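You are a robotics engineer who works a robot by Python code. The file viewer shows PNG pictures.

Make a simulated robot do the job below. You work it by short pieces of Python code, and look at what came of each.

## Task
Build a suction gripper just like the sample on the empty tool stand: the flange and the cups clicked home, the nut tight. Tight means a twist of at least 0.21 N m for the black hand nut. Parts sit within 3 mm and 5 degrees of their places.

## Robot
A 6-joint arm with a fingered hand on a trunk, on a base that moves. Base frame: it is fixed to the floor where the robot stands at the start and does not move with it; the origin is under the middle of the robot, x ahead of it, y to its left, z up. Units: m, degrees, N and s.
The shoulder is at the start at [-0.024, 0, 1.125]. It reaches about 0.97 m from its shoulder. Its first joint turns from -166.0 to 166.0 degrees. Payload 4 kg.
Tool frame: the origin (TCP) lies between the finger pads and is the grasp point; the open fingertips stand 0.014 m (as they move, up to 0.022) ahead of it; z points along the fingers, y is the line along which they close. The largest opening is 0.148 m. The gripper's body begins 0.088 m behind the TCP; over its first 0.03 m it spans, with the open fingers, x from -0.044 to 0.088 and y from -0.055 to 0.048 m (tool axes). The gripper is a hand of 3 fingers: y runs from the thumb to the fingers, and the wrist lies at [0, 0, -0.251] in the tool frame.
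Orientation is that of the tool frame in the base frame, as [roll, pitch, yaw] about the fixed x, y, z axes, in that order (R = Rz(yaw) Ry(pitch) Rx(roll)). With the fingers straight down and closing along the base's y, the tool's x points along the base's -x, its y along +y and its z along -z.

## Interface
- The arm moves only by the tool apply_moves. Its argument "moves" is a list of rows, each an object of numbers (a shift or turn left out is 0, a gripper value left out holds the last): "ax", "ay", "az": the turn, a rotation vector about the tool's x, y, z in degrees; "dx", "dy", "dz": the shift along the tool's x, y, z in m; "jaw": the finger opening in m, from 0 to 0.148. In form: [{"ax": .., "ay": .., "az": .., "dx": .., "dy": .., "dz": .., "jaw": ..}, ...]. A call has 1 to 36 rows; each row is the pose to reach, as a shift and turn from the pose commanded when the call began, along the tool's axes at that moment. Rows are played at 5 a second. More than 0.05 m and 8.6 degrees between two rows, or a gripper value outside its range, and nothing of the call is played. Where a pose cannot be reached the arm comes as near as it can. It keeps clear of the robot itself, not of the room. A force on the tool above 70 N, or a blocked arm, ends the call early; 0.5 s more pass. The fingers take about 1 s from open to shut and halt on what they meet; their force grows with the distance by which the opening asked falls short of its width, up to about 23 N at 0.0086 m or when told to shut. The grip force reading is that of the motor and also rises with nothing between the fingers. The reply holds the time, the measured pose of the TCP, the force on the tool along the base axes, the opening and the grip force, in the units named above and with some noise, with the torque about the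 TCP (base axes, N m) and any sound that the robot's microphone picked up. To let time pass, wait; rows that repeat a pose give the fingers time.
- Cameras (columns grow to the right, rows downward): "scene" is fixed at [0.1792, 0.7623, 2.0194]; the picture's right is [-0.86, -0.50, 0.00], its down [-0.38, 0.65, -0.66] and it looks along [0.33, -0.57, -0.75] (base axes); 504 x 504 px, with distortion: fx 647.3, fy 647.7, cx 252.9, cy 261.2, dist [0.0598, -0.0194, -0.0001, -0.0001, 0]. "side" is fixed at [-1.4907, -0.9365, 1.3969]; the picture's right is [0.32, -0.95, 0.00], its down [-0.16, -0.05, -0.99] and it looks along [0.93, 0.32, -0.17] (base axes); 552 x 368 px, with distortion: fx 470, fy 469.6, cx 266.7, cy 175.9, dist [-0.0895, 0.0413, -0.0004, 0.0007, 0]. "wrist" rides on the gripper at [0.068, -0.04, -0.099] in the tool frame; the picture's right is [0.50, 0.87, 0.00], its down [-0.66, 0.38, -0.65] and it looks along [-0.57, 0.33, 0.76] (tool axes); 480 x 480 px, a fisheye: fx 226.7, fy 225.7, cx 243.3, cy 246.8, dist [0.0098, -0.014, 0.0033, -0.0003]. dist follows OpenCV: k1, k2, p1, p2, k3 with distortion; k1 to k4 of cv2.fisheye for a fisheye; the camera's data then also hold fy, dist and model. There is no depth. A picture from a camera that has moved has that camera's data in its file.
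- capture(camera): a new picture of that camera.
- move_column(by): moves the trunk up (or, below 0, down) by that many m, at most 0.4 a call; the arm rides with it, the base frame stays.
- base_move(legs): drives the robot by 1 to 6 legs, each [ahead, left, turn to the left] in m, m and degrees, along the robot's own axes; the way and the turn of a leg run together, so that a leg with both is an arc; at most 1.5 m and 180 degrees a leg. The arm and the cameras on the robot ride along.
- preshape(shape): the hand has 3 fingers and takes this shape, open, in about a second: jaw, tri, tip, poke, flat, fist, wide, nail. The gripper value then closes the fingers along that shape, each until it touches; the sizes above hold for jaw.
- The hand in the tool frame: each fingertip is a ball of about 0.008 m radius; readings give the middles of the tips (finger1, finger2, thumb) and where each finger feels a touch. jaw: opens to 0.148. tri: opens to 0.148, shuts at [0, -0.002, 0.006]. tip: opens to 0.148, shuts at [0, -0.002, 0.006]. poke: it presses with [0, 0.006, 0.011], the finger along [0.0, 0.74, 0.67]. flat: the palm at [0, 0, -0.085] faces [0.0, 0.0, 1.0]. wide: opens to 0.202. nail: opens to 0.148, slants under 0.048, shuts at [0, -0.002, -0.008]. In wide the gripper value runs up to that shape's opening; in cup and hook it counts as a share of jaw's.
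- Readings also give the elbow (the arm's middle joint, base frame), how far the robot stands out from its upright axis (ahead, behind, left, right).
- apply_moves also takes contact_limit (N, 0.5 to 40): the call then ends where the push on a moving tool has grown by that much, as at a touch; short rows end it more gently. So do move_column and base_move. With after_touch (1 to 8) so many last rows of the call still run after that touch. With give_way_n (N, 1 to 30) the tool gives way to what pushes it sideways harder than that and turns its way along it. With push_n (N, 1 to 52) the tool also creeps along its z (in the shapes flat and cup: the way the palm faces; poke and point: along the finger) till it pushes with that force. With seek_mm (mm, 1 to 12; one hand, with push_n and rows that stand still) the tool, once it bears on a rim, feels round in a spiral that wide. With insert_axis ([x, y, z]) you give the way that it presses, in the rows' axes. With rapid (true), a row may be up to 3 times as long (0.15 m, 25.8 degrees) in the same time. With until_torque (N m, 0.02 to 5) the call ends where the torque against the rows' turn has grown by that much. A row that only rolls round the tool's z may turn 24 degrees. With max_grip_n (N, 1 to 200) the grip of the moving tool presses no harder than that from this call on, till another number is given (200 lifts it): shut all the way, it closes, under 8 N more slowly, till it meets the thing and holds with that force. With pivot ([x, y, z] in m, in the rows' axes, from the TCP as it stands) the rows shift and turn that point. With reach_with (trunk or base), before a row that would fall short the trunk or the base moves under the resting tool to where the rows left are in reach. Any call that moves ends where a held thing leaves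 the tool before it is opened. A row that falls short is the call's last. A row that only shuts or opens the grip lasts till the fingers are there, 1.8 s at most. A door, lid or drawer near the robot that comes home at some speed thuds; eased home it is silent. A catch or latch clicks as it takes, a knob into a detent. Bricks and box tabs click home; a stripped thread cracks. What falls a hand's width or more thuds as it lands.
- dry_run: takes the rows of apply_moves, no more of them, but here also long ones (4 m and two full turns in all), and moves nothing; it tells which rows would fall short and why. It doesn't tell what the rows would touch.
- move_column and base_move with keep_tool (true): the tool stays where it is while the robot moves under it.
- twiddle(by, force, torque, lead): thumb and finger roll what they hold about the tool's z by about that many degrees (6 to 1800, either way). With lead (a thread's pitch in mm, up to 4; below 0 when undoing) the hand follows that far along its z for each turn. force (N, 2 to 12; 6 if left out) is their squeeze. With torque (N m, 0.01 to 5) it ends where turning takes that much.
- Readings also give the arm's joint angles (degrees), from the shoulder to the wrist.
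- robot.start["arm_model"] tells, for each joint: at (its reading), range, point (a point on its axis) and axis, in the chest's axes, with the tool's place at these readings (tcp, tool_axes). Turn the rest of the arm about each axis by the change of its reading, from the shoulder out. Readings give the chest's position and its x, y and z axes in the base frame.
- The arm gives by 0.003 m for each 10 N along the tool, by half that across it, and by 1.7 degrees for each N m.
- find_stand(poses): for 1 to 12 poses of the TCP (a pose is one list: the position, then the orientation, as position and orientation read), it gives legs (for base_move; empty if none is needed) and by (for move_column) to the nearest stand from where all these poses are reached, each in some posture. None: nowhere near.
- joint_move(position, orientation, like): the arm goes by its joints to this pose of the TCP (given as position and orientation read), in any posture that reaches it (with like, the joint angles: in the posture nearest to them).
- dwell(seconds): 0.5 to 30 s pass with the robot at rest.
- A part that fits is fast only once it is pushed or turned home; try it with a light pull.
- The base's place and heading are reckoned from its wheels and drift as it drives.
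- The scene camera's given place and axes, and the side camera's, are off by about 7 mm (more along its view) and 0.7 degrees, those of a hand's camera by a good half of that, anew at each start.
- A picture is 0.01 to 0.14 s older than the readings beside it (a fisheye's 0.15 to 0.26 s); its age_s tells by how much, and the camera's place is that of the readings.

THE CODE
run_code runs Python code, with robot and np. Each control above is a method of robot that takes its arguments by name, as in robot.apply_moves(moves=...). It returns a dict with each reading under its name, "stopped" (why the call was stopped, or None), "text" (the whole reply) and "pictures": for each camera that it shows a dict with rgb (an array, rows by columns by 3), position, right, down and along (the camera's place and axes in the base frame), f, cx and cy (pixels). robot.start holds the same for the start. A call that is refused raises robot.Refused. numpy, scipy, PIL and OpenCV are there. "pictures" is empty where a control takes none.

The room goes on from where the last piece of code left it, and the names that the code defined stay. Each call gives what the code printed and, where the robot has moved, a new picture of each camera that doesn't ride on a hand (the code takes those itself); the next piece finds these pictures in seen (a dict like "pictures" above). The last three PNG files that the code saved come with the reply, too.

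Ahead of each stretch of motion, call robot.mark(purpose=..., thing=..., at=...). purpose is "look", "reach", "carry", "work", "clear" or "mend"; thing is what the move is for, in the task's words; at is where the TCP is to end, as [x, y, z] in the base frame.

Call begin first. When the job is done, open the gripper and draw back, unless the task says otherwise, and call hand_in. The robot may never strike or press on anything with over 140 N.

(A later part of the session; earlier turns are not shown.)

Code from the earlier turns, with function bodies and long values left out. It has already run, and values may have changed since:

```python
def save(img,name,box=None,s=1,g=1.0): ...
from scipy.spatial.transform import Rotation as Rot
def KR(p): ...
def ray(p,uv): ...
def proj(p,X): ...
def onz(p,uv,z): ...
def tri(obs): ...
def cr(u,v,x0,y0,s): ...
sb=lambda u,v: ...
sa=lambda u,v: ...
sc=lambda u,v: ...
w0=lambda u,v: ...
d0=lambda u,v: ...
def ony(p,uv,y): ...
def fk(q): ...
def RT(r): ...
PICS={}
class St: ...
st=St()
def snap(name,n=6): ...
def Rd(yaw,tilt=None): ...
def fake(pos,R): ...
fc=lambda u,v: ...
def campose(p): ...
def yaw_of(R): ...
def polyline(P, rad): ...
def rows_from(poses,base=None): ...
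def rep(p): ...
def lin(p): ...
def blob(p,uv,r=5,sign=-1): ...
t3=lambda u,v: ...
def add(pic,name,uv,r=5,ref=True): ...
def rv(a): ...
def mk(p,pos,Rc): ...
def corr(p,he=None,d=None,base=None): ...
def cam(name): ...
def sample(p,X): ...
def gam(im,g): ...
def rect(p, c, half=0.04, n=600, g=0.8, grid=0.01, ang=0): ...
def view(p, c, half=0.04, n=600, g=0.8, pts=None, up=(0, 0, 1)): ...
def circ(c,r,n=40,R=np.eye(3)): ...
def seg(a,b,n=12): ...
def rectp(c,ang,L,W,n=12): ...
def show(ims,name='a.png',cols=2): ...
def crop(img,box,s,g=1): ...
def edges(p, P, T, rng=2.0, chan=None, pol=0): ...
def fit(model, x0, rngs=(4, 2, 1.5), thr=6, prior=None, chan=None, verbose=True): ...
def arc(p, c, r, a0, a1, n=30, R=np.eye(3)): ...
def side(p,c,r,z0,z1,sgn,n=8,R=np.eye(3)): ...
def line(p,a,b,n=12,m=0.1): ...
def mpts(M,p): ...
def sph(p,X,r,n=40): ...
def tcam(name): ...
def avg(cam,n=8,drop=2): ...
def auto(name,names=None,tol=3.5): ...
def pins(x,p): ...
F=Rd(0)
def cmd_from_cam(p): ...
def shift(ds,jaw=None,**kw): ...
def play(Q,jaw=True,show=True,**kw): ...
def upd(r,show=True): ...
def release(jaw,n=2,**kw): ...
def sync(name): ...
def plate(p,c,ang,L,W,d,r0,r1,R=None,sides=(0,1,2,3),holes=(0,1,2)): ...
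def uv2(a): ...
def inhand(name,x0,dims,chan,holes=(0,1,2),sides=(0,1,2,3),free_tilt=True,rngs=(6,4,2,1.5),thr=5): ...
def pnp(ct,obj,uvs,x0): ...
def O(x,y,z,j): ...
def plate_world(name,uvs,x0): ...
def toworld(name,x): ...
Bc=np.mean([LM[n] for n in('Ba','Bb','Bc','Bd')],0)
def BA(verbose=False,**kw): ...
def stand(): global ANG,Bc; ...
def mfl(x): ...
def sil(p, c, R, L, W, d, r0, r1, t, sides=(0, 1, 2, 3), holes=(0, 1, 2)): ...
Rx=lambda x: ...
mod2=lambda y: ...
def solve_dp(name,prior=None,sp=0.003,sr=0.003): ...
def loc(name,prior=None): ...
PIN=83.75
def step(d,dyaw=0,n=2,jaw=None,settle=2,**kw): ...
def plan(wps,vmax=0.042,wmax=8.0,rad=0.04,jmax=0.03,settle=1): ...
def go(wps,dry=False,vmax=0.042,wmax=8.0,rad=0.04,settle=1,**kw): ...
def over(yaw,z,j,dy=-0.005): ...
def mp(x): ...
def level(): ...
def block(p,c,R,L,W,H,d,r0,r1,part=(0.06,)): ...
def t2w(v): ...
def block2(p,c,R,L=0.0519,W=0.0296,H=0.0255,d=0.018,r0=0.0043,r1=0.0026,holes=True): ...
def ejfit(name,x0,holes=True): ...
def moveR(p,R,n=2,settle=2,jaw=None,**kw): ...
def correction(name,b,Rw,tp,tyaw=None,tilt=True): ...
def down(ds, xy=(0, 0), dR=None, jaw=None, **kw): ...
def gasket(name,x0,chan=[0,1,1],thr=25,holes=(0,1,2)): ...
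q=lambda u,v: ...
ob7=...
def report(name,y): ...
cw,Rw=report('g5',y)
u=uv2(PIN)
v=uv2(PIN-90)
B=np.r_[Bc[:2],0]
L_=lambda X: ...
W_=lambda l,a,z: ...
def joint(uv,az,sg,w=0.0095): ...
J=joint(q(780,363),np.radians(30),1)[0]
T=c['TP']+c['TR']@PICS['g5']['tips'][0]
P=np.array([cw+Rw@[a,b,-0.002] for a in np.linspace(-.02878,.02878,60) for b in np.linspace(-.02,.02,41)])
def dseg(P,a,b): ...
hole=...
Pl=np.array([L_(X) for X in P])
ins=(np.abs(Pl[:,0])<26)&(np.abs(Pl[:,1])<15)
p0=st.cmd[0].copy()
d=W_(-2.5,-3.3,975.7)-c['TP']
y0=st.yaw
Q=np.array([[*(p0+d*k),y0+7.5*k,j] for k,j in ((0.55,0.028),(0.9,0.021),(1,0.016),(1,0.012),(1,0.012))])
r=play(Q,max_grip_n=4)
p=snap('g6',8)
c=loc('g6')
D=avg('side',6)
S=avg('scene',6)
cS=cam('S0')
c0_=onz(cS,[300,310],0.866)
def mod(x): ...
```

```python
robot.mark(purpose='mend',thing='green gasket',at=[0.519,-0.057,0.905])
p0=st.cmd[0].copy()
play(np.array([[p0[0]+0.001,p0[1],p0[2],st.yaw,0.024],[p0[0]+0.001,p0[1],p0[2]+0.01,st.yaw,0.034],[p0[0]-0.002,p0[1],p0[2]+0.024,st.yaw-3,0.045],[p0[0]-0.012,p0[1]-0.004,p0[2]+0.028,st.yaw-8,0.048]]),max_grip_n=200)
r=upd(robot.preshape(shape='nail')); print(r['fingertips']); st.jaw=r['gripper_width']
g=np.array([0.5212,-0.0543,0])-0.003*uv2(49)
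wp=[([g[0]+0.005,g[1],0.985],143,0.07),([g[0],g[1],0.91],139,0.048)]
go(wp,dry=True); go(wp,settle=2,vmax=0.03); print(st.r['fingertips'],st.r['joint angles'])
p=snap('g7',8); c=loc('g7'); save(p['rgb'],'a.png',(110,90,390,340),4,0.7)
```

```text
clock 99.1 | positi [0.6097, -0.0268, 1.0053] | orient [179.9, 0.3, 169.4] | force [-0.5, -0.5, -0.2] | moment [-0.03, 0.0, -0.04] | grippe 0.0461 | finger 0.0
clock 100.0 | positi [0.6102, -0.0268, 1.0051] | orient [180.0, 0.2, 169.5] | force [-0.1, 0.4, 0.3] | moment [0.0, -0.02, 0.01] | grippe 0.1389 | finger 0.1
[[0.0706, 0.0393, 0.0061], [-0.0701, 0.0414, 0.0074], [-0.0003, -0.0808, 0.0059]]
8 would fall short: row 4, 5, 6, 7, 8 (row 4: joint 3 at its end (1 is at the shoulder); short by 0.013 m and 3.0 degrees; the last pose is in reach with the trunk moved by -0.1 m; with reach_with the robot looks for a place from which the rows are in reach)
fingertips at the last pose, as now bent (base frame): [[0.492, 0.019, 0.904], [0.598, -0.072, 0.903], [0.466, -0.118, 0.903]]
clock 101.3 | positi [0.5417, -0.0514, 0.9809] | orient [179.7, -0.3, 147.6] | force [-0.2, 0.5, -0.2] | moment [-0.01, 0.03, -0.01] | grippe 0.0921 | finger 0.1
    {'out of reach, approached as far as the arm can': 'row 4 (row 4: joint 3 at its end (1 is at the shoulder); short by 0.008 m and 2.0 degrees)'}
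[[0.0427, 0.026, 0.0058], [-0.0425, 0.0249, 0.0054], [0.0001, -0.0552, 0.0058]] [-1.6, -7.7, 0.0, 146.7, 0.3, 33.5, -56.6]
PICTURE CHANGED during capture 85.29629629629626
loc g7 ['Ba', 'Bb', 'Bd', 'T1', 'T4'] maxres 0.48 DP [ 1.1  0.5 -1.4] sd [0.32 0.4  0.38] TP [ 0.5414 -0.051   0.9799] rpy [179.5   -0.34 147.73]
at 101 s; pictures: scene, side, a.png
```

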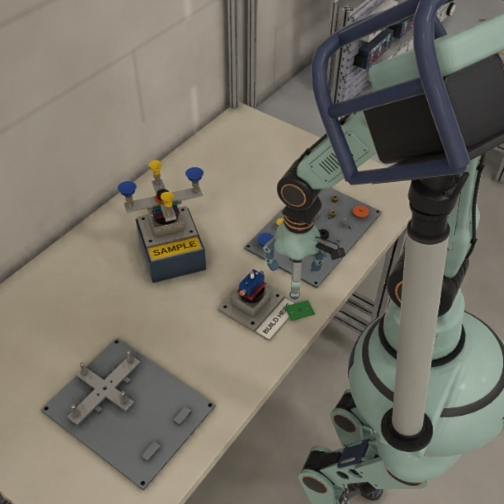

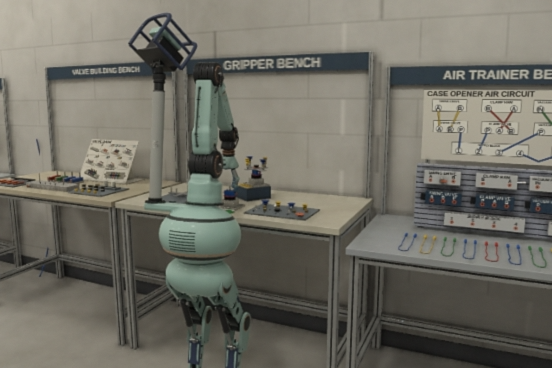

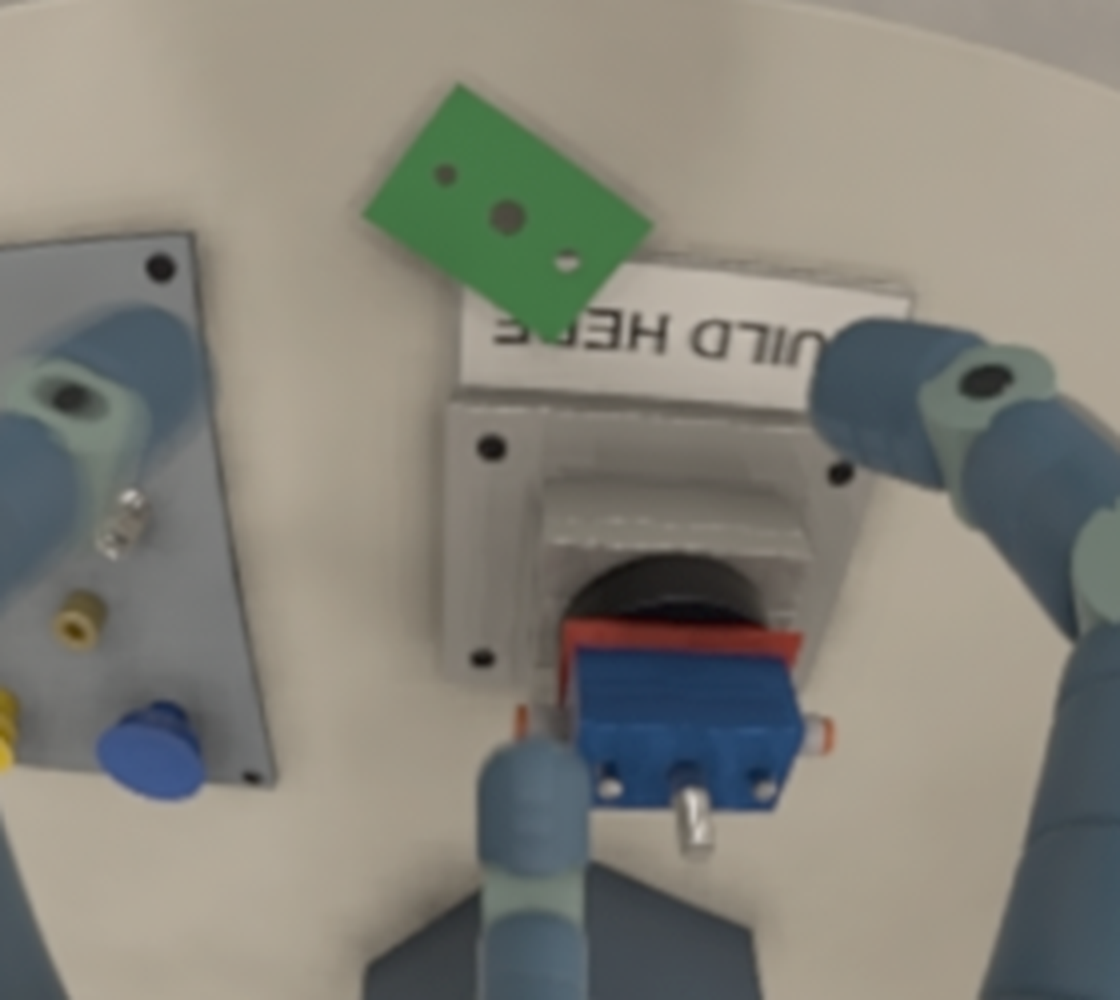

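```python
print(st.r['text'])
robot.mark(purpose='mend',thing='green gasket',at=[0.519,-0.057,0.905])
r=upd(robot.base_move(legs=[[-0.07,0,0]],keep_tool=True)); print(r['text'])
p=snap('g8',8); rep(p); c=loc('g8')
```

```text
clock: 101.3
position: [0.5417, -0.0514, 0.9809]
orientation: [179.7, -0.3, 147.6]
force: [-0.2, 0.5, -0.2]
moment: [-0.01, 0.03, -0.01]
gripper_width: 0.0921
finger_force: 0.1
shape: nail
fingertips: [[0.0427, 0.026, 0.0058], [-0.0425, 0.0249, 0.0054], [0.0001, -0.0552, 0.0058]]
joint angles: [-1.6, -7.7, 0.0, 146.7, 0.3, 33.5, -56.6]
elbow: [0.3198, -0.0604, 1.5017]
out of reach, approached as far as the arm can: row 4 (row 4: joint 3 at its end (1 is at the shoulder); short by 0.008 m and 2.0 degrees)
joints allow a turn about the tool's z of: [230.0, -110.0]
trunk travel left (down, up): [-0.275, 0.042]
robot x, y, heading: [0.3043, -0.0586, -0.2]
stands out: [0.313, 0.278, 0.361, 0.26]
chest position: [0.253, -0.0596, 1.129]
chest axes: [[0.9912, -0.0045, -0.1323], [0.0045, 1.0, 0.0], [0.1323, -0.0006, 0.9912]]
clock 103.7 | positi [0.5411, -0.0515, 0.9825] | orient [179.7, -0.3, 147.9] | force [0.2, 0.0, -0.8] | moment [-0.01, 0.06, 0.01] | grippe 0.075 | finger 0.0
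clock: 103.7
position: [0.5411, -0.0515, 0.9825]
orientation: [179.7, -0.3, 147.9]
force: [0.2, 0.0, -0.8]
moment: [-0.01, 0.06, 0.01]
gripper_width: 0.075
finger_force: 0.0
shape: nail
fingertips: [[0.0402, 0.0224, 0.0061], [-0.0387, 0.0229, 0.0054], [-0.0006, -0.0457, 0.0058]]
joint angles: [-1.3, 1.2, 0.0, 135.1, 0.2, 36.3, -57.0]
elbow: [0.3061, -0.0589, 1.4891]
trunk travel left (down, up): [-0.275, 0.042]
robot x, y, heading: [0.2343, -0.0571, -0.2]
stands out: [0.381, 0.278, 0.361, 0.26]
chest position: [0.1823, -0.0587, 1.1293]
chest axes: [[0.9912, -0.0043, -0.1321], [0.0043, 1.0, 0.0], [0.1321, -0.0006, 0.9912]]
cam-TCP [ 0.5406 -0.051   0.9819] [179.9  -0.3 147.9]  read-cam mm [ 0.5 -0.5  0.6]  cmd-cam mm [-21.4  -5.5 -71.9] q [-1.3, 1.2, 0.0, 135.1, 0.2, 36.3, -57.0]
loc g8 ['Ba', 'Bd', 'T1', 'T4'] maxres 0.16 DP [ 0.6  0.8 -0.8] sd [0.28 0.36 0.44] TP [ 0.5413 -0.0502  0.9811] rpy [179.73  -0.29 147.87]
at 104 s; pictures: scene, side
```

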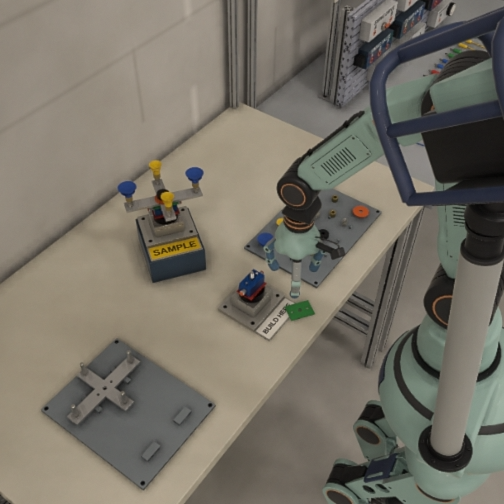

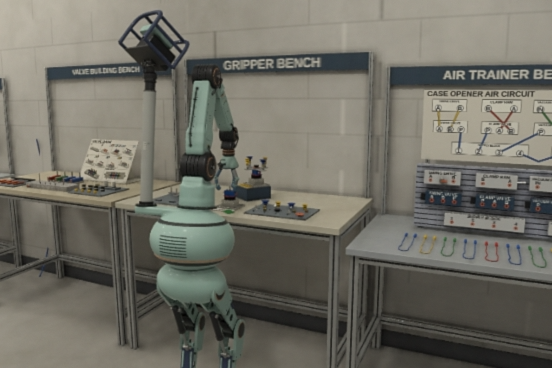

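```python
sync('g8'); st.cmd=(st.cmd[0]+[0.0003,-0.0005,0.0008],st.cmd[1]); st.jaw=0.075
c=cam('g8'); x0=np.r_[F@c['TR'].T@(np.array([0.5212,-0.0543,0.865])-c['TP']),np.radians(49-147.87+180),0,0]
y,cw,a,im=gasket('g8',x0,chan=[1,-2,1],thr=15); Rw=c['TR']@F@Rx(y); print(Rw[:,2]); print(np.array([cw+Rw@o for o in ob7[3:]]))
show([im,view(c,[0.535,0.0,0.863],0.06,700,0.7)])
g=cw-0.003*uv2(a%180); yw=a%180+90
go([([g[0],g[1],0.875],yw,0.048)],dry=True)
```

```text
fit n 164 med|r| 0.11 inl 0.94 [ 0.0124  0.015  -0.1173  1.4567 -0.1103  0.0394]
in hand [  12.42   15.04 -117.31] [83.46 -6.32  2.26] world [ 0.5225 -0.0556  0.8638] need mm [103.08  36.69] deg 32.41
[-0.0899 -0.0789  0.9928]
[[ 0.556  -0.0458  0.8676]
 [ 0.5203 -0.0904  0.8608]
 [ 0.4891 -0.0654  0.8599]
 [ 0.5248 -0.0207  0.8667]]
6 every row is in reach
fingertips at the last pose, as now bent (base frame): [[0.503, -0.016, 0.869], [0.565, -0.065, 0.869], [0.491, -0.095, 0.87]]
at 104 s; pictures: scene, side, a.png
```

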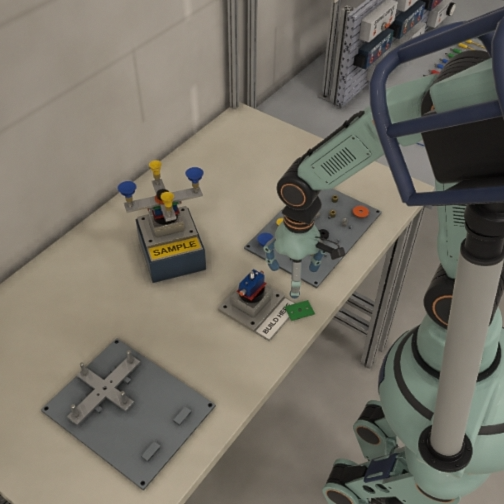

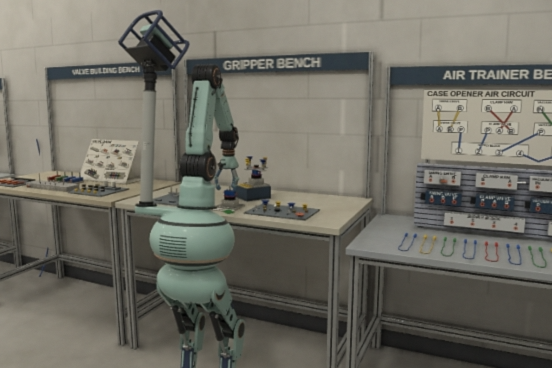

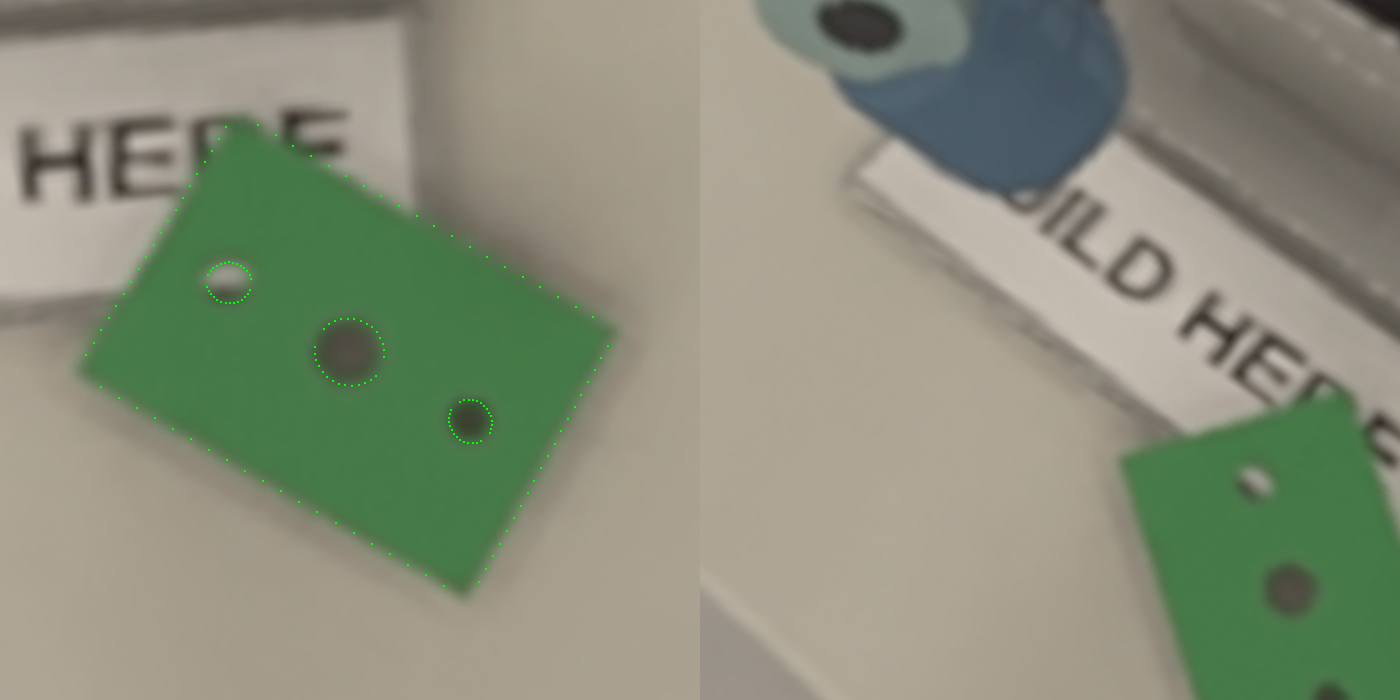

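```python
GP=cw.copy(); GA=a%180; yw=GA+30; g=GP+0.003*uv2(GA)
wp=[([g[0],g[1],0.955],yw+25,0.055),([g[0],g[1],0.900],yw,0.046)]
Q=plan(wp,vmax=0.03,settle=2); t=robot.dry_run(moves=rows_from([(q[:3],Rd(q[3]),q[4]) for q in Q]))['text']; print(t)
assert 'every row is in reach' in t
play(Q); print(st.r['fingertips'],st.r['joint angles'])
p=snap('g9',8); c=loc('g9'); save(p['rgb'],'a.png',(110,110,390,340),4,0.7)
D=avg('side',6); S=avg('scene',6); show([crop(S['rgb'],(260,255,340,335),8,0.8),crop(D['rgb'],(205,180,255,230),12.8,0.8)],'b.png')
```

```text
every row is in reach
fingertips at the last pose, as now bent (base frame): [[0.552, -0.018, 0.894], [0.541, -0.096, 0.895], [0.478, -0.047, 0.895]]
clock 106.4 | positi [0.5241, -0.0543, 0.9006] | orient [-179.8, -0.1, 81.5] | force [1.0, -0.6, -0.3] | moment [-0.01, 0.05, 0.01] | grippe 0.0474 | finger 0.1
[[0.0274, 0.0146, -0.0078], [-0.0271, 0.0166, -0.0083], [0.0005, -0.0316, -0.0074]] [-0.9, 12.2, 0.0, 141.0, -0.1, 19.4, 9.2]
loc g9 ['Ba', 'Bb', 'Bc', 'T1', 'T4'] maxres 0.51 DP [ 0.4  0.1 -0.2] sd [0.11 0.16 0.19] TP [ 0.524  -0.0544  0.8992] rpy [-179.89   -0.13   81.56]
at 106 s; pictures: scene, side, a.png, b.png
```

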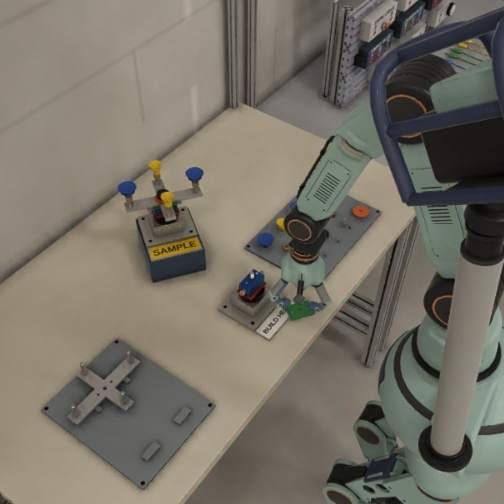

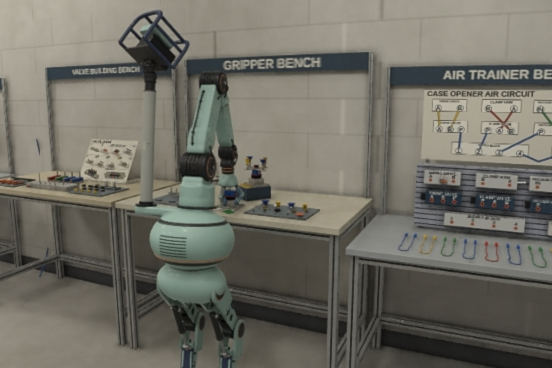

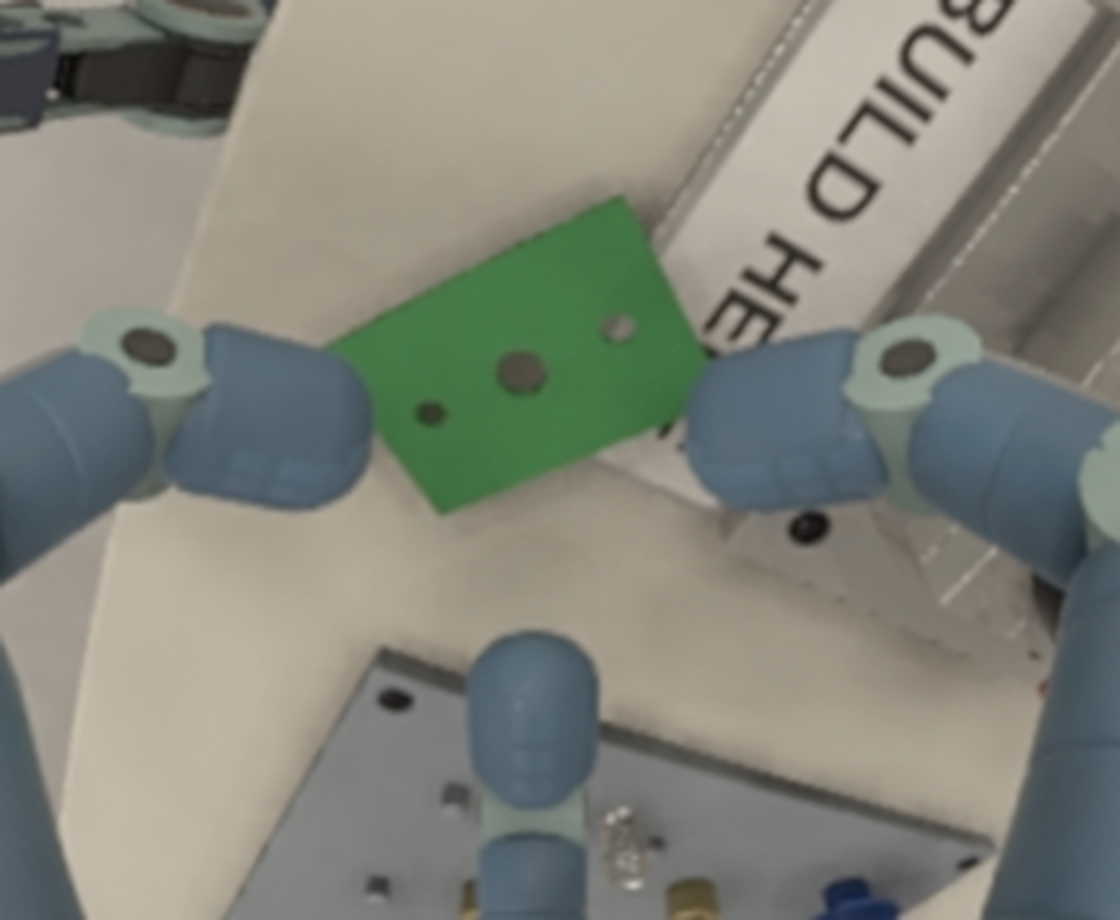

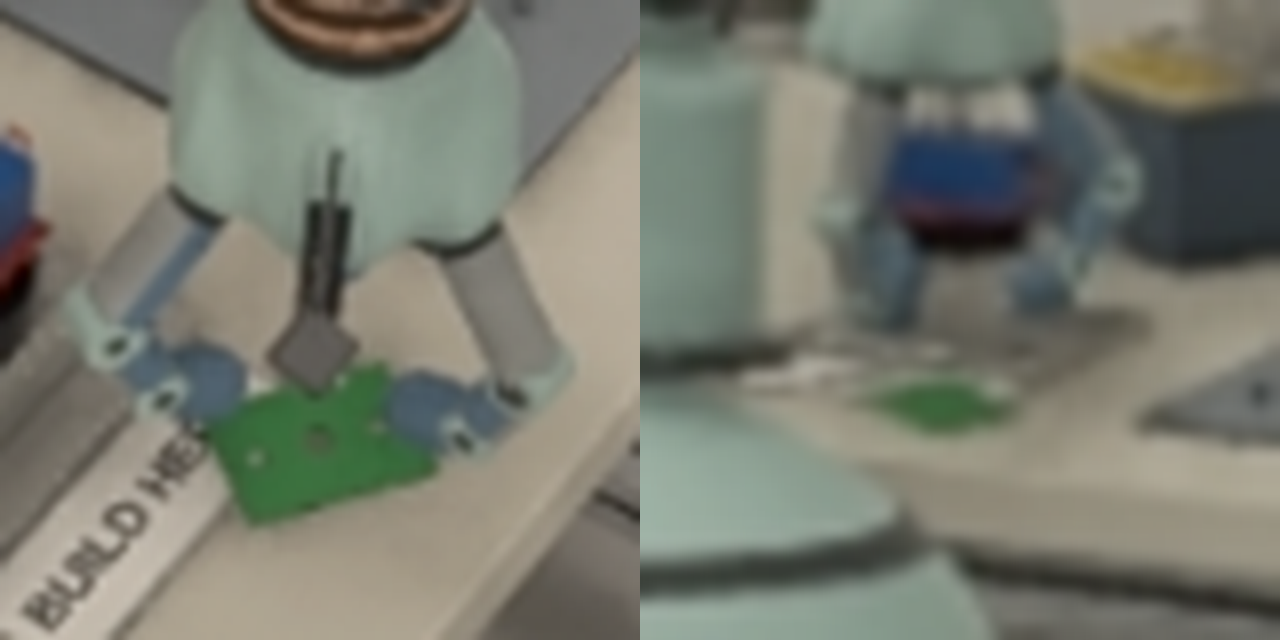

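```python
x0=np.r_[F@c['TR'].T@(GP-c['TP']),np.radians(GA-yaw_of(c['TR'])+180),0,0]
Rw0=Rw.copy(); nt=F@c['TR'].T@Rw0[:,2]; x0[4],x0[5]=-nt[1],nt[0]
y,cw,a,im=gasket('g9',x0,chan=[1,-2,1],thr=15); Rw=c['TR']@F@Rx(y); print(Rw[:,2]); print(np.array([cw+Rw@o for o in ob7[3:]])); show([im],cols=1)
GP=cw.copy(); GA=a%180; ul=uv2(GA); o=st.cmd[0]-c['TP']; print(o)
Rt=rv(np.cross([0,0,1],-ul)*np.radians(5.2))@Rd(GA+30); print(Rt[:,2])
top=GP+0.0047*ul*[1,1,0]+[0,0,0.0005]; TPg=top+Rt[:,2]*0.0025   # plate top 2.5 mm behind the TCP at the end
print('grip TCP',TPg)
moveR(TPg-Rt[:,2]*0.010+o,Rt,n=3,settle=1)
p=snap('g10',6); c=loc('g10'); x0=np.r_[F@c['TR'].T@(GP-c['TP']),np.radians(150),0,0]
y,cw,a,im2=gasket('g10',x0,chan=[1,-2,1],thr=15); show([im2,rect(tcam('g10'),y[:3],0.05,700)]); print(st.r['fingertips'])
```

```text
fit n 151 med|r| 0.12 inl 0.99 [-0.0014  0.0017 -0.0336  2.6024 -0.0372 -0.0256]
in hand [ -1.36   1.66 -33.56] [149.11  -2.13  -1.47] world [ 0.5221 -0.0554  0.8656] need mm [103.48  36.48] deg 33.08
[-0.0389 -0.0223  0.999 ]
[[ 0.5558 -0.0458  0.8672]
 [ 0.5194 -0.0903  0.8647]
 [ 0.4884 -0.0649  0.8641]
 [ 0.5249 -0.0205  0.8665]]
[0.0004 0.0011 0.0008]
[ 0.0574  0.0701 -0.9959]
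grip TCP [ 0.5252 -0.0516  0.8636]
clock 107.6 | positi [0.5232, -0.0524, 0.8742] | orient [177.5, -4.5, 80.5] | force [-0.4, -0.2, -0.5] | moment [0.0, 0.01, -0.03] | grippe 0.0476 | finger 0.0
loc g10 ['Ba', 'Bb', 'Bc', 'T4'] maxres 0.05 DP [ 0.5 -0.7 -0.3] sd [0.1  0.13 0.15] TP [ 0.5249 -0.0522  0.8729] rpy [177.59  -4.4   80.65]
fit n 138 med|r| 0.19 inl 0.93 [-0.0042  0.0025 -0.007   2.6168 -0.0074  0.0592]
in hand [-4.23  2.48 -6.99] [149.93  -0.43   3.39] world [ 0.5221 -0.0555  0.8655] need mm [103.47  36.55] deg 33.16
[[0.0275, 0.0162, -0.0085], [-0.0271, 0.0166, -0.0083], [0.0005, -0.0316, -0.0074]]
at 108 s; pictures: scene, side, a.png
```

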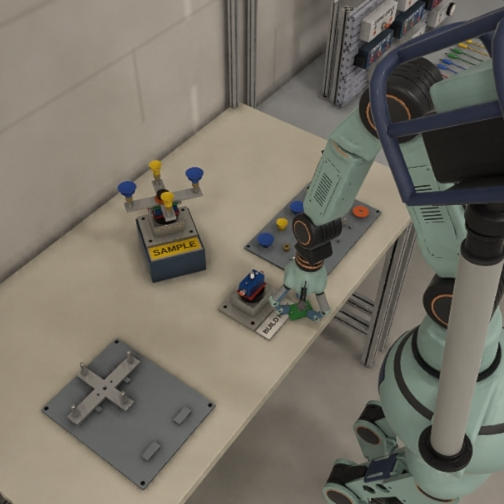

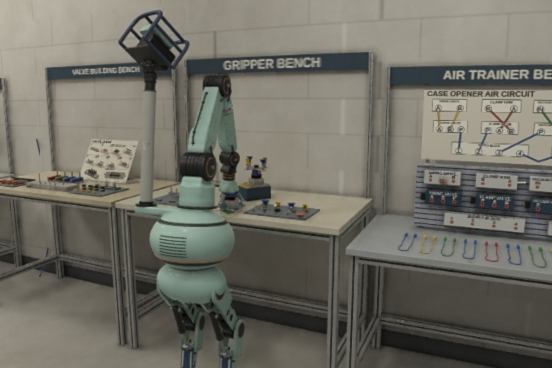

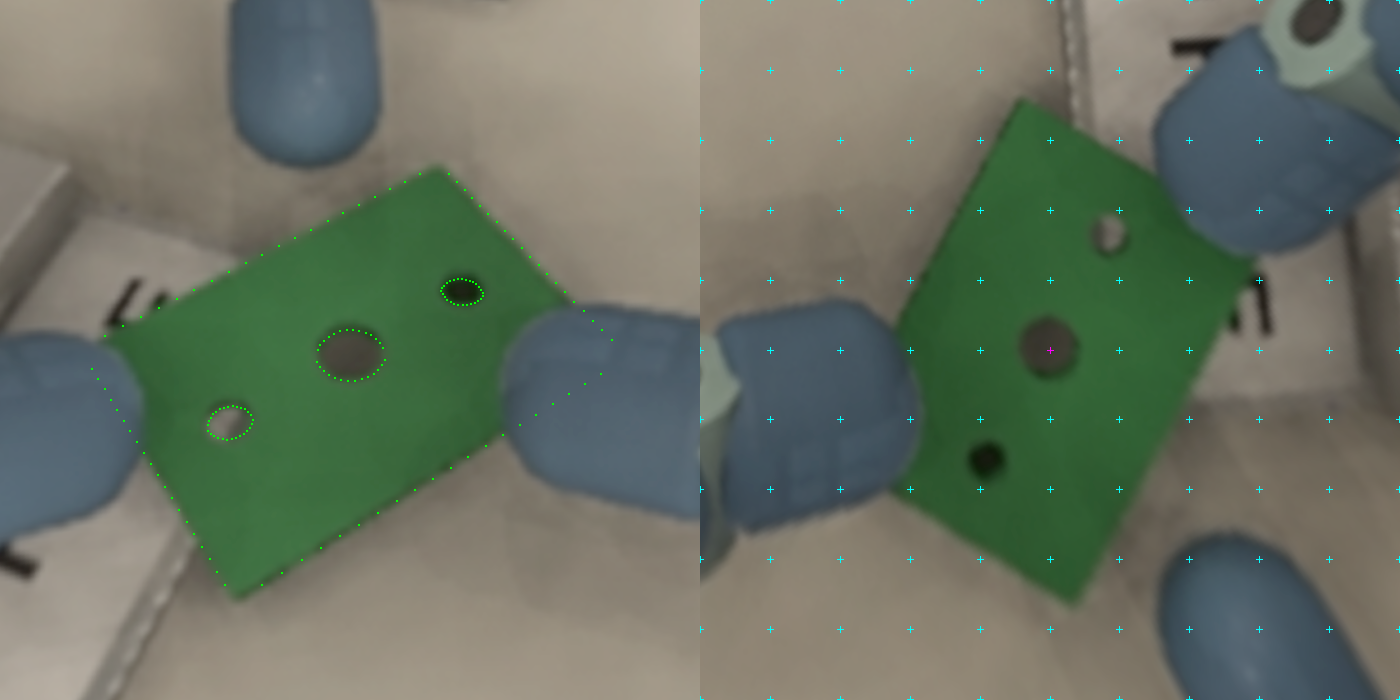

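```python
o=st.cmd[0]-c['TP']; print(o)
Rt=rv(np.cross([0,0,1],-ul)*np.radians(2.5))@Rd(GA+30+0.2); pg=GP+0.0049*ul+o
zs=[0.8715,0.869,0.867,0.8655,0.864,0.8625,0.861,0.8595]
r=robot.apply_moves(moves=rows_from([(np.r_[pg[:2],z+o[2]],Rt,None) for z in zs]),contact_limit=2.5); upd(r); print(r['fingertips'])
st.cmd=(np.r_[pg[:2],r['position'][2]],Rt)
p=snap('g11',6); c=loc('g11'); x0=np.r_[F@c['TR'].T@(GP-c['TP']),np.radians(150),0,0]
y,cw,a,im2=gasket('g11',x0,chan=[1,-2,1],thr=15); show([im2,rect(tcam('g11'),y[:3],0.05,700)])
```

```text
[0.0002 0.001  0.0015]
clock 109.6 | positi [0.5249, -0.0518, 0.8623] | orient [178.5, -2.1, 81.1] | force [-0.8, -0.2, 0.6] | moment [0.03, -0.02, -0.04] | grippe 0.0476 | finger 0.0
    {'touch': [[0.0238, 0.0114, 0.0001], None, None]}
[[0.0265, 0.0161, -0.0081], [-0.0271, 0.0166, -0.0083], [0.0005, -0.0316, -0.0074]]
loc g11 ['Ba', 'Bb', 'Bc'] maxres 0.04 DP [-0.4 -0.7 -0.4] sd [0.15 0.16 0.2 ] TP [ 0.5254 -0.0508  0.861 ] rpy [178.7   -2.26  81.13]
fit n 148 med|r| 0.21 inl 0.82 [-0.0052  0.0023  0.0044  2.6067 -0.0364  0.0279]
in hand [-5.19  2.34  4.44] [149.35  -2.09   1.6 ] world [ 0.5221 -0.0557  0.8652] need mm [103.47  36.81] deg 33.27
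at 110 s; pictures: scene, side, a.png
```

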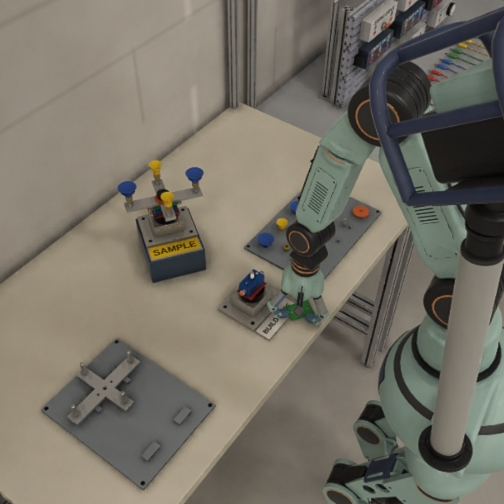

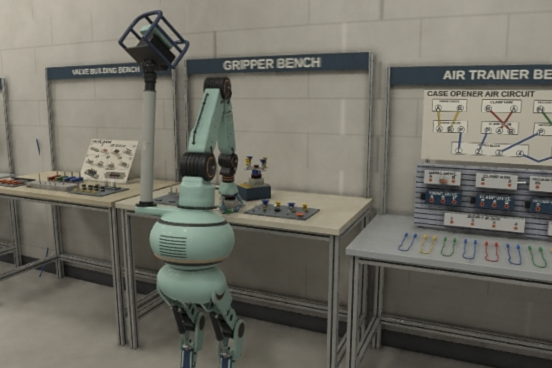

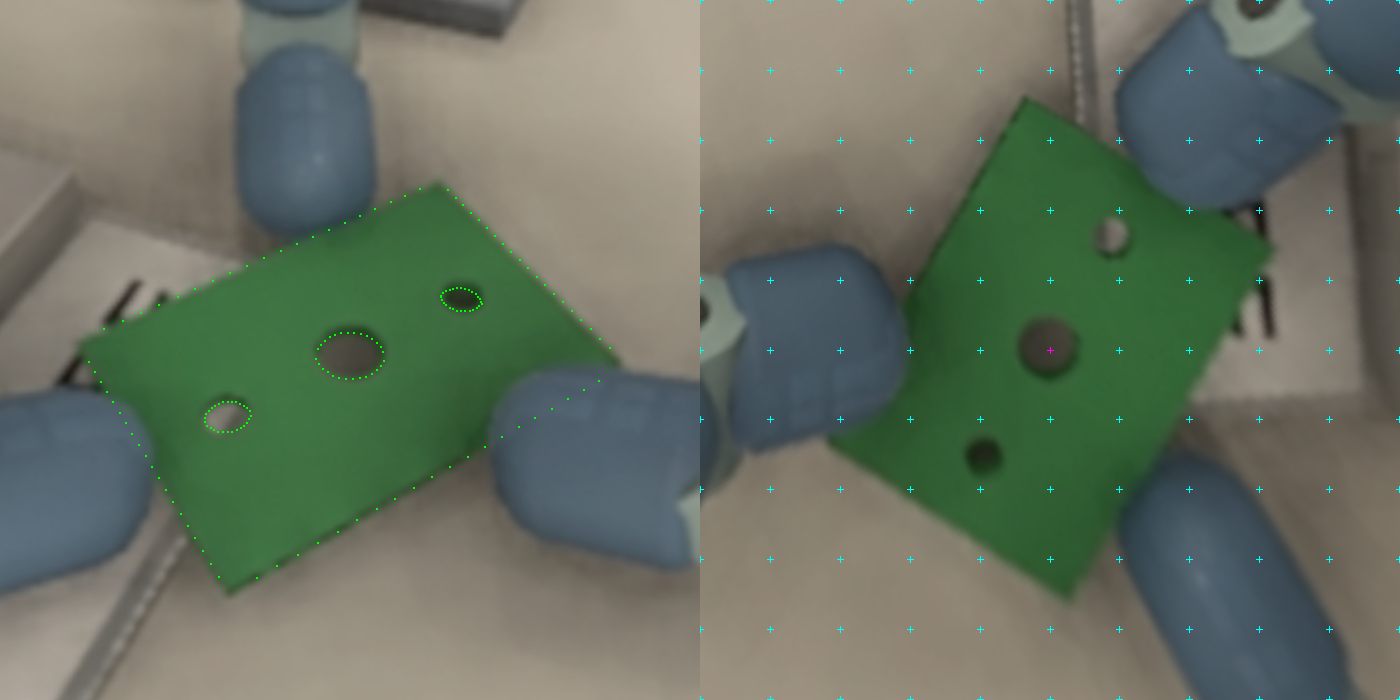

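```python
r=robot.apply_moves(moves=[{}]*3,push_n=3,max_grip_n=5); upd(r); print(r['fingertips'])
r=robot.apply_moves(moves=[dict(jaw=0.030)]*3,push_n=3,max_grip_n=5); upd(r); print(r['fingertips']); st.jaw=0.030
st.cmd=(np.array(r['position']),Rt)
p=snap('g12',6); c=loc('g12')
y,cw,a,im2=gasket('g12',y,chan=[1,-2,1],thr=15); show([im2,rect(tcam('g12'),y[:3],0.05,700)])
```

```text
clock 110.7 | positi [0.5253, -0.0507, 0.8613] | orient [178.5, -2.2, 81.1] | force [1.5, -0.6, 2.8] | moment [0.03, -0.05, -0.01] | grippe 0.0483 | finger 0.1
    {'mean force': [-0.01, 0.11, 2.1], 'touch': [[0.0234, 0.0128, -0.0001], None, None]}
[[0.0264, 0.0154, -0.009], [-0.0271, 0.0166, -0.0083], [0.0005, -0.0316, -0.0074]]
clock 112.0 | positi [0.5237, -0.0503, 0.8617] | orient [178.5, -2.1, 81.1] | force [-0.5, 0.4, 1.3] | moment [-0.01, 0.0, 0.01] | grippe 0.0417 | finger 5.5
    {'mean force': [-0.12, 1.03, 3.63], 'touch': [[0.0211, 0.0117, -0.0022], [-0.0234, 0.0106, -0.004], [-0.0051, -0.0235, -0.0005]]}
[[0.0249, 0.0151, -0.0081], [-0.0243, 0.0143, -0.0084], [-0.0002, -0.0277, -0.0079]]
loc g12 ['Ba', 'Bb'] maxres 0.01 DP [-0.5 -0.5 -0.9] sd [0.15 0.18 0.23] TP [ 0.525  -0.0506  0.8607] rpy [178.68  -2.21  81.12]
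fit n 139 med|r| 0.23 inl 0.83 [-0.0049  0.0012  0.0046  2.5752 -0.0387  0.034 ]
in hand [-4.88  1.23  4.63] [147.55  -2.22   1.95] world [ 0.5229 -0.0554  0.8651] need mm [102.73  36.45] deg 35.09
at 112 s; pictures: scene, side, a.png
```

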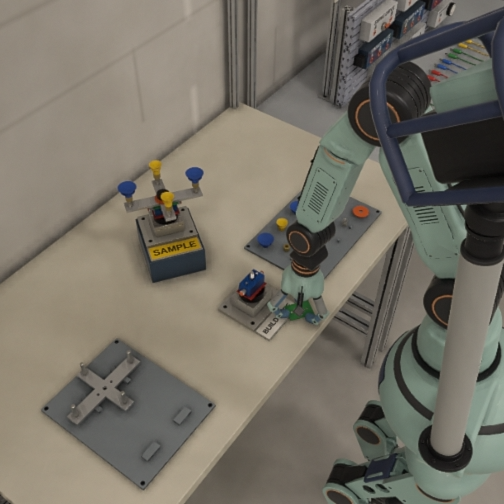

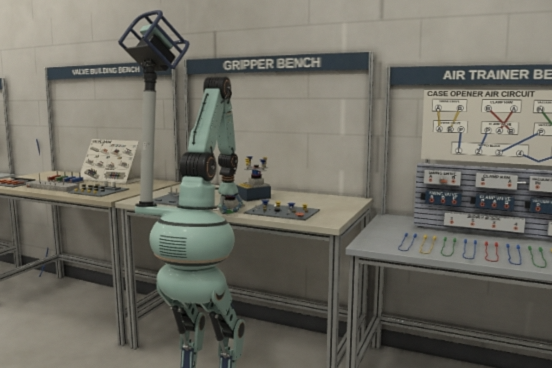

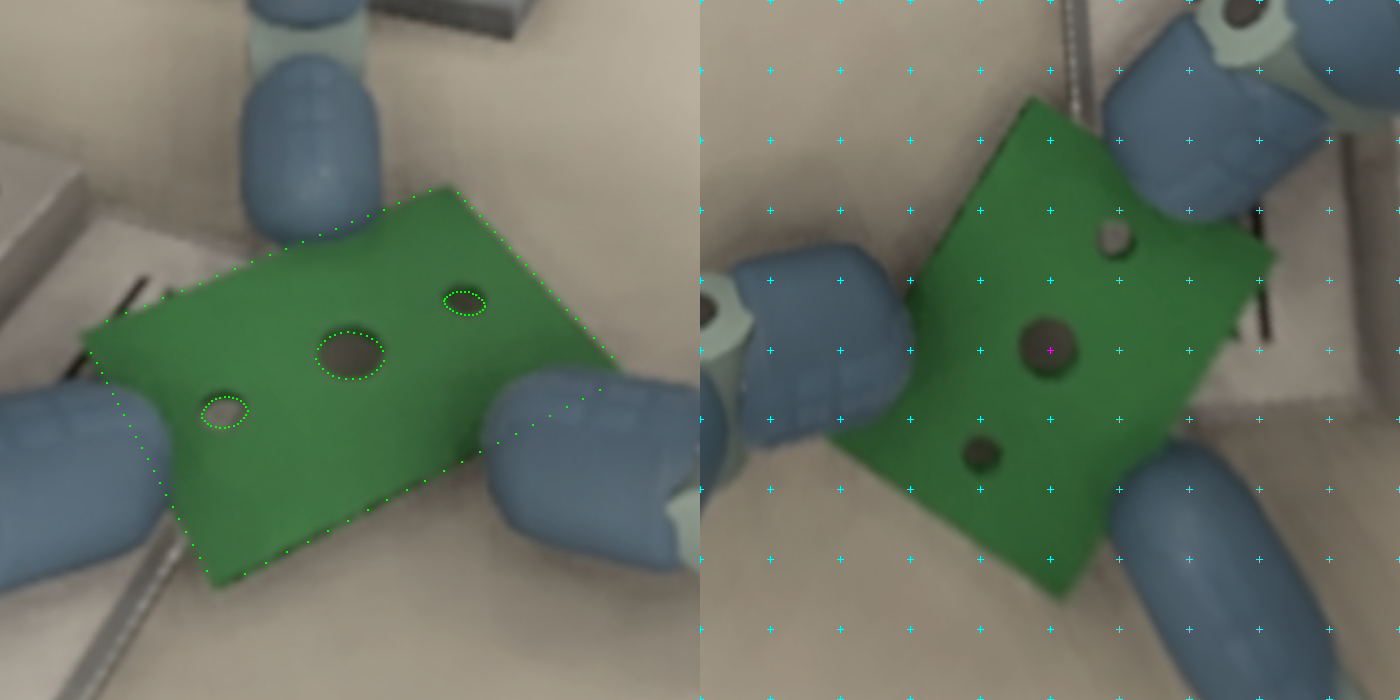

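```python
robot.mark(purpose='carry',thing='green gasket',at=[0.626,-0.015,0.945])
r=down([-0.002,-0.006,-0.011,-0.013,-0.013],jaw=0.030); print(r['fingertips'])
p=snap('g13',6); c=loc('g13')
y,cw,a,im2=gasket('g13',y,chan=[1,-2,1],thr=15); show([im2,rect(tcam('g13'),y[:3],0.05,700)])
```

```text
clock 113.1 | positi [0.5245, -0.0503, 0.8747] | orient [178.5, -2.1, 81.1] | force [-0.4, 0.1, -0.2] | moment [0.01, 0.0, 0.0] | grippe 0.0416 | finger 5.7
    {'touch': [[0.023, 0.0078, -0.0009], [-0.023, 0.0103, -0.0026], [-0.005, -0.0238, -0.0001]]}
[[0.0241, 0.0141, -0.0081], [-0.0243, 0.0143, -0.0084], [-0.0002, -0.0277, -0.0079]]
loc g13 ['Ba', 'Bb', 'Bc', 'T4'] maxres 0.05 DP [ 0.3 -0.9 -1. ] sd [0.1  0.13 0.15] TP [ 0.5247 -0.0507  0.8727] rpy [178.66  -2.22  81.2 ]
fit n 138 med|r| 0.21 inl 0.87 [-0.0056  0.0014  0.0037  2.5974 -0.0208  0.0361]
in hand [-5.58  1.4   3.74] [148.82  -1.19   2.07] world [ 0.5223 -0.0561  0.8762] need mm [103.26  37.22] deg 33.74
at 113 s; pictures: scene, side, a.png
```

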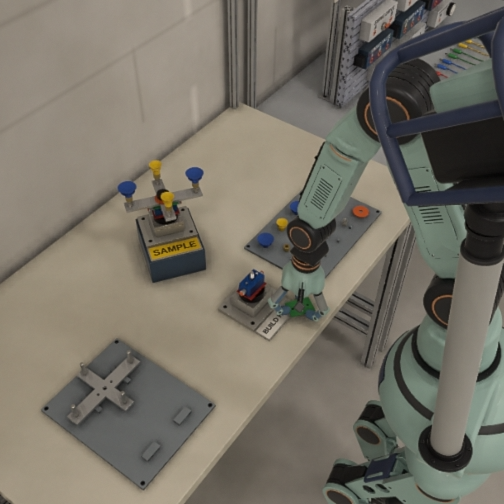

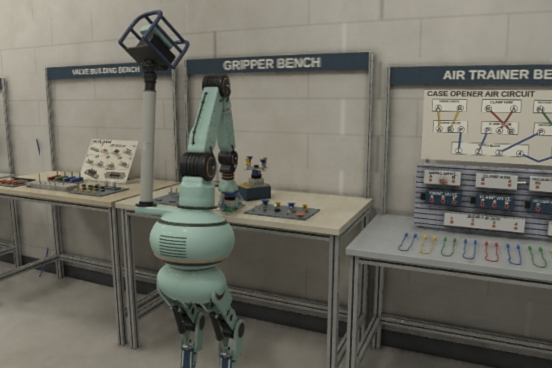

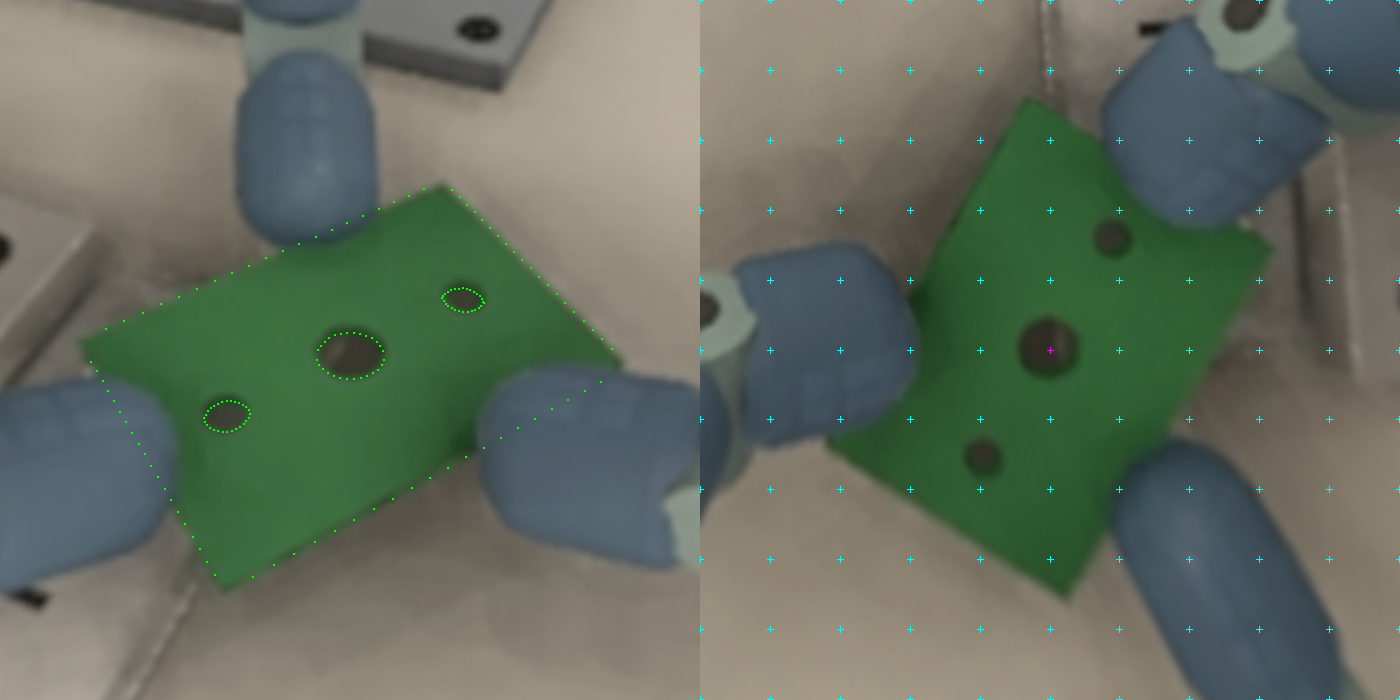

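```python
def playR(ps,Rs,jaw=None,**kw):
    r=robot.apply_moves(moves=rows_from([(p,R,jaw) for p,R in zip(ps,Rs)]),**kw); upd(r)
    st.cmd=(np.array(ps[-1]),Rs[-1]); st.yaw=st.yaw+(yaw_of(Rs[-1])-st.yaw+180)%360-180
    if r['stopped']: st.cmd=RT(r)
    return r
def goR(wps,Rend,vmax=0.03,rad=0.04,settle=2,**kw):
    # positions by way points, orientation blended along the path
    p0,R0=st.cmd; L=polyline([p0]+[np.array(w) for w in wps],rad); s=np.r_[0,np.cumsum(np.linalg.norm(np.diff(L,axis=0),axis=1)+1e-9)]
    a=Rot.from_matrix(Rend@R0.T).as_rotvec(); T=max(s[-1]/vmax,np.degrees(np.linalg.norm(a))/7)
    w=np.r_[0.25,0.6,np.ones(max(0,int(np.ceil(T-1.65)))),0.58,0.22,0.02,np.zeros(settle-1)]; t=np.cumsum(w)/w.sum()
    ps=np.array([np.interp(t*s[-1],s,L[:,k]) for k in range(3)]).T
    return playR(ps,[rv(a*k)@R0 for k in t],**kw)
st.yaw=81.2
Rw=c['TR']@F@Rx(y); pn,Rn=correction('g13',cw,Rw,[Bc[0],Bc[1],0.978],PIN); print(pn,Rot.from_matrix(Rn).as_euler('xyz',degrees=True))
p0=st.cmd[0]
goR([[p0[0]+0.01,p0[1],0.992],[pn[0],pn[1],0.992],pn],Rn,vmax=0.022,rad=0.04,jaw=0.030); print(st.r['fingertips'])
p=snap('g14',8); c=loc('g14'); y,cw,a,im=gasket('g14',y,chan=[1,0,1],thr=20); show([im],cols=1); print((c['TR']@F@Rx(y))[:,2])
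```

```text
[ 0.6234 -0.0128  0.9764] [-178.723    -1.9977  114.6117]
clock 116.0 | positi [0.6232, -0.0126, 0.9753] | orient [-178.8, -2.1, 114.7] | force [-0.1, 0.0, 0.9] | moment [0.01, -0.01, 0.01] | grippe 0.0411 | finger 5.6
    {'touch': [[0.0201, 0.012, -0.0013], [-0.0237, 0.0122, -0.0015], [-0.0055, -0.0218, -0.0007]]}
[[0.0234, 0.0137, -0.0093], [-0.0243, 0.0159, -0.0085], [0.0005, -0.0277, -0.008]]
loc g14 ['Ba', 'Bb', 'Bc', 'Sa', 'T1', 'T4'] maxres 0.17 DP [ 0.8 -0.  -0.8] sd [0.16 0.2  0.24] TP [ 0.6242 -0.0128  0.9749] rpy [-178.89   -2.23  114.72]
fit n 128 med|r| 0.1 inl 0.97 [-0.0057  0.0016  0.004   2.6115  0.0185  0.0231]
in hand [-5.68  1.61  4.03] [149.63   1.06   1.32] world [ 0.6253 -0.0188  0.9788] need mm [ 0.34 -0.15] deg -0.60
[0.041  0.0015 0.9992]
at 116 s; pictures: scene, side, a.png
```

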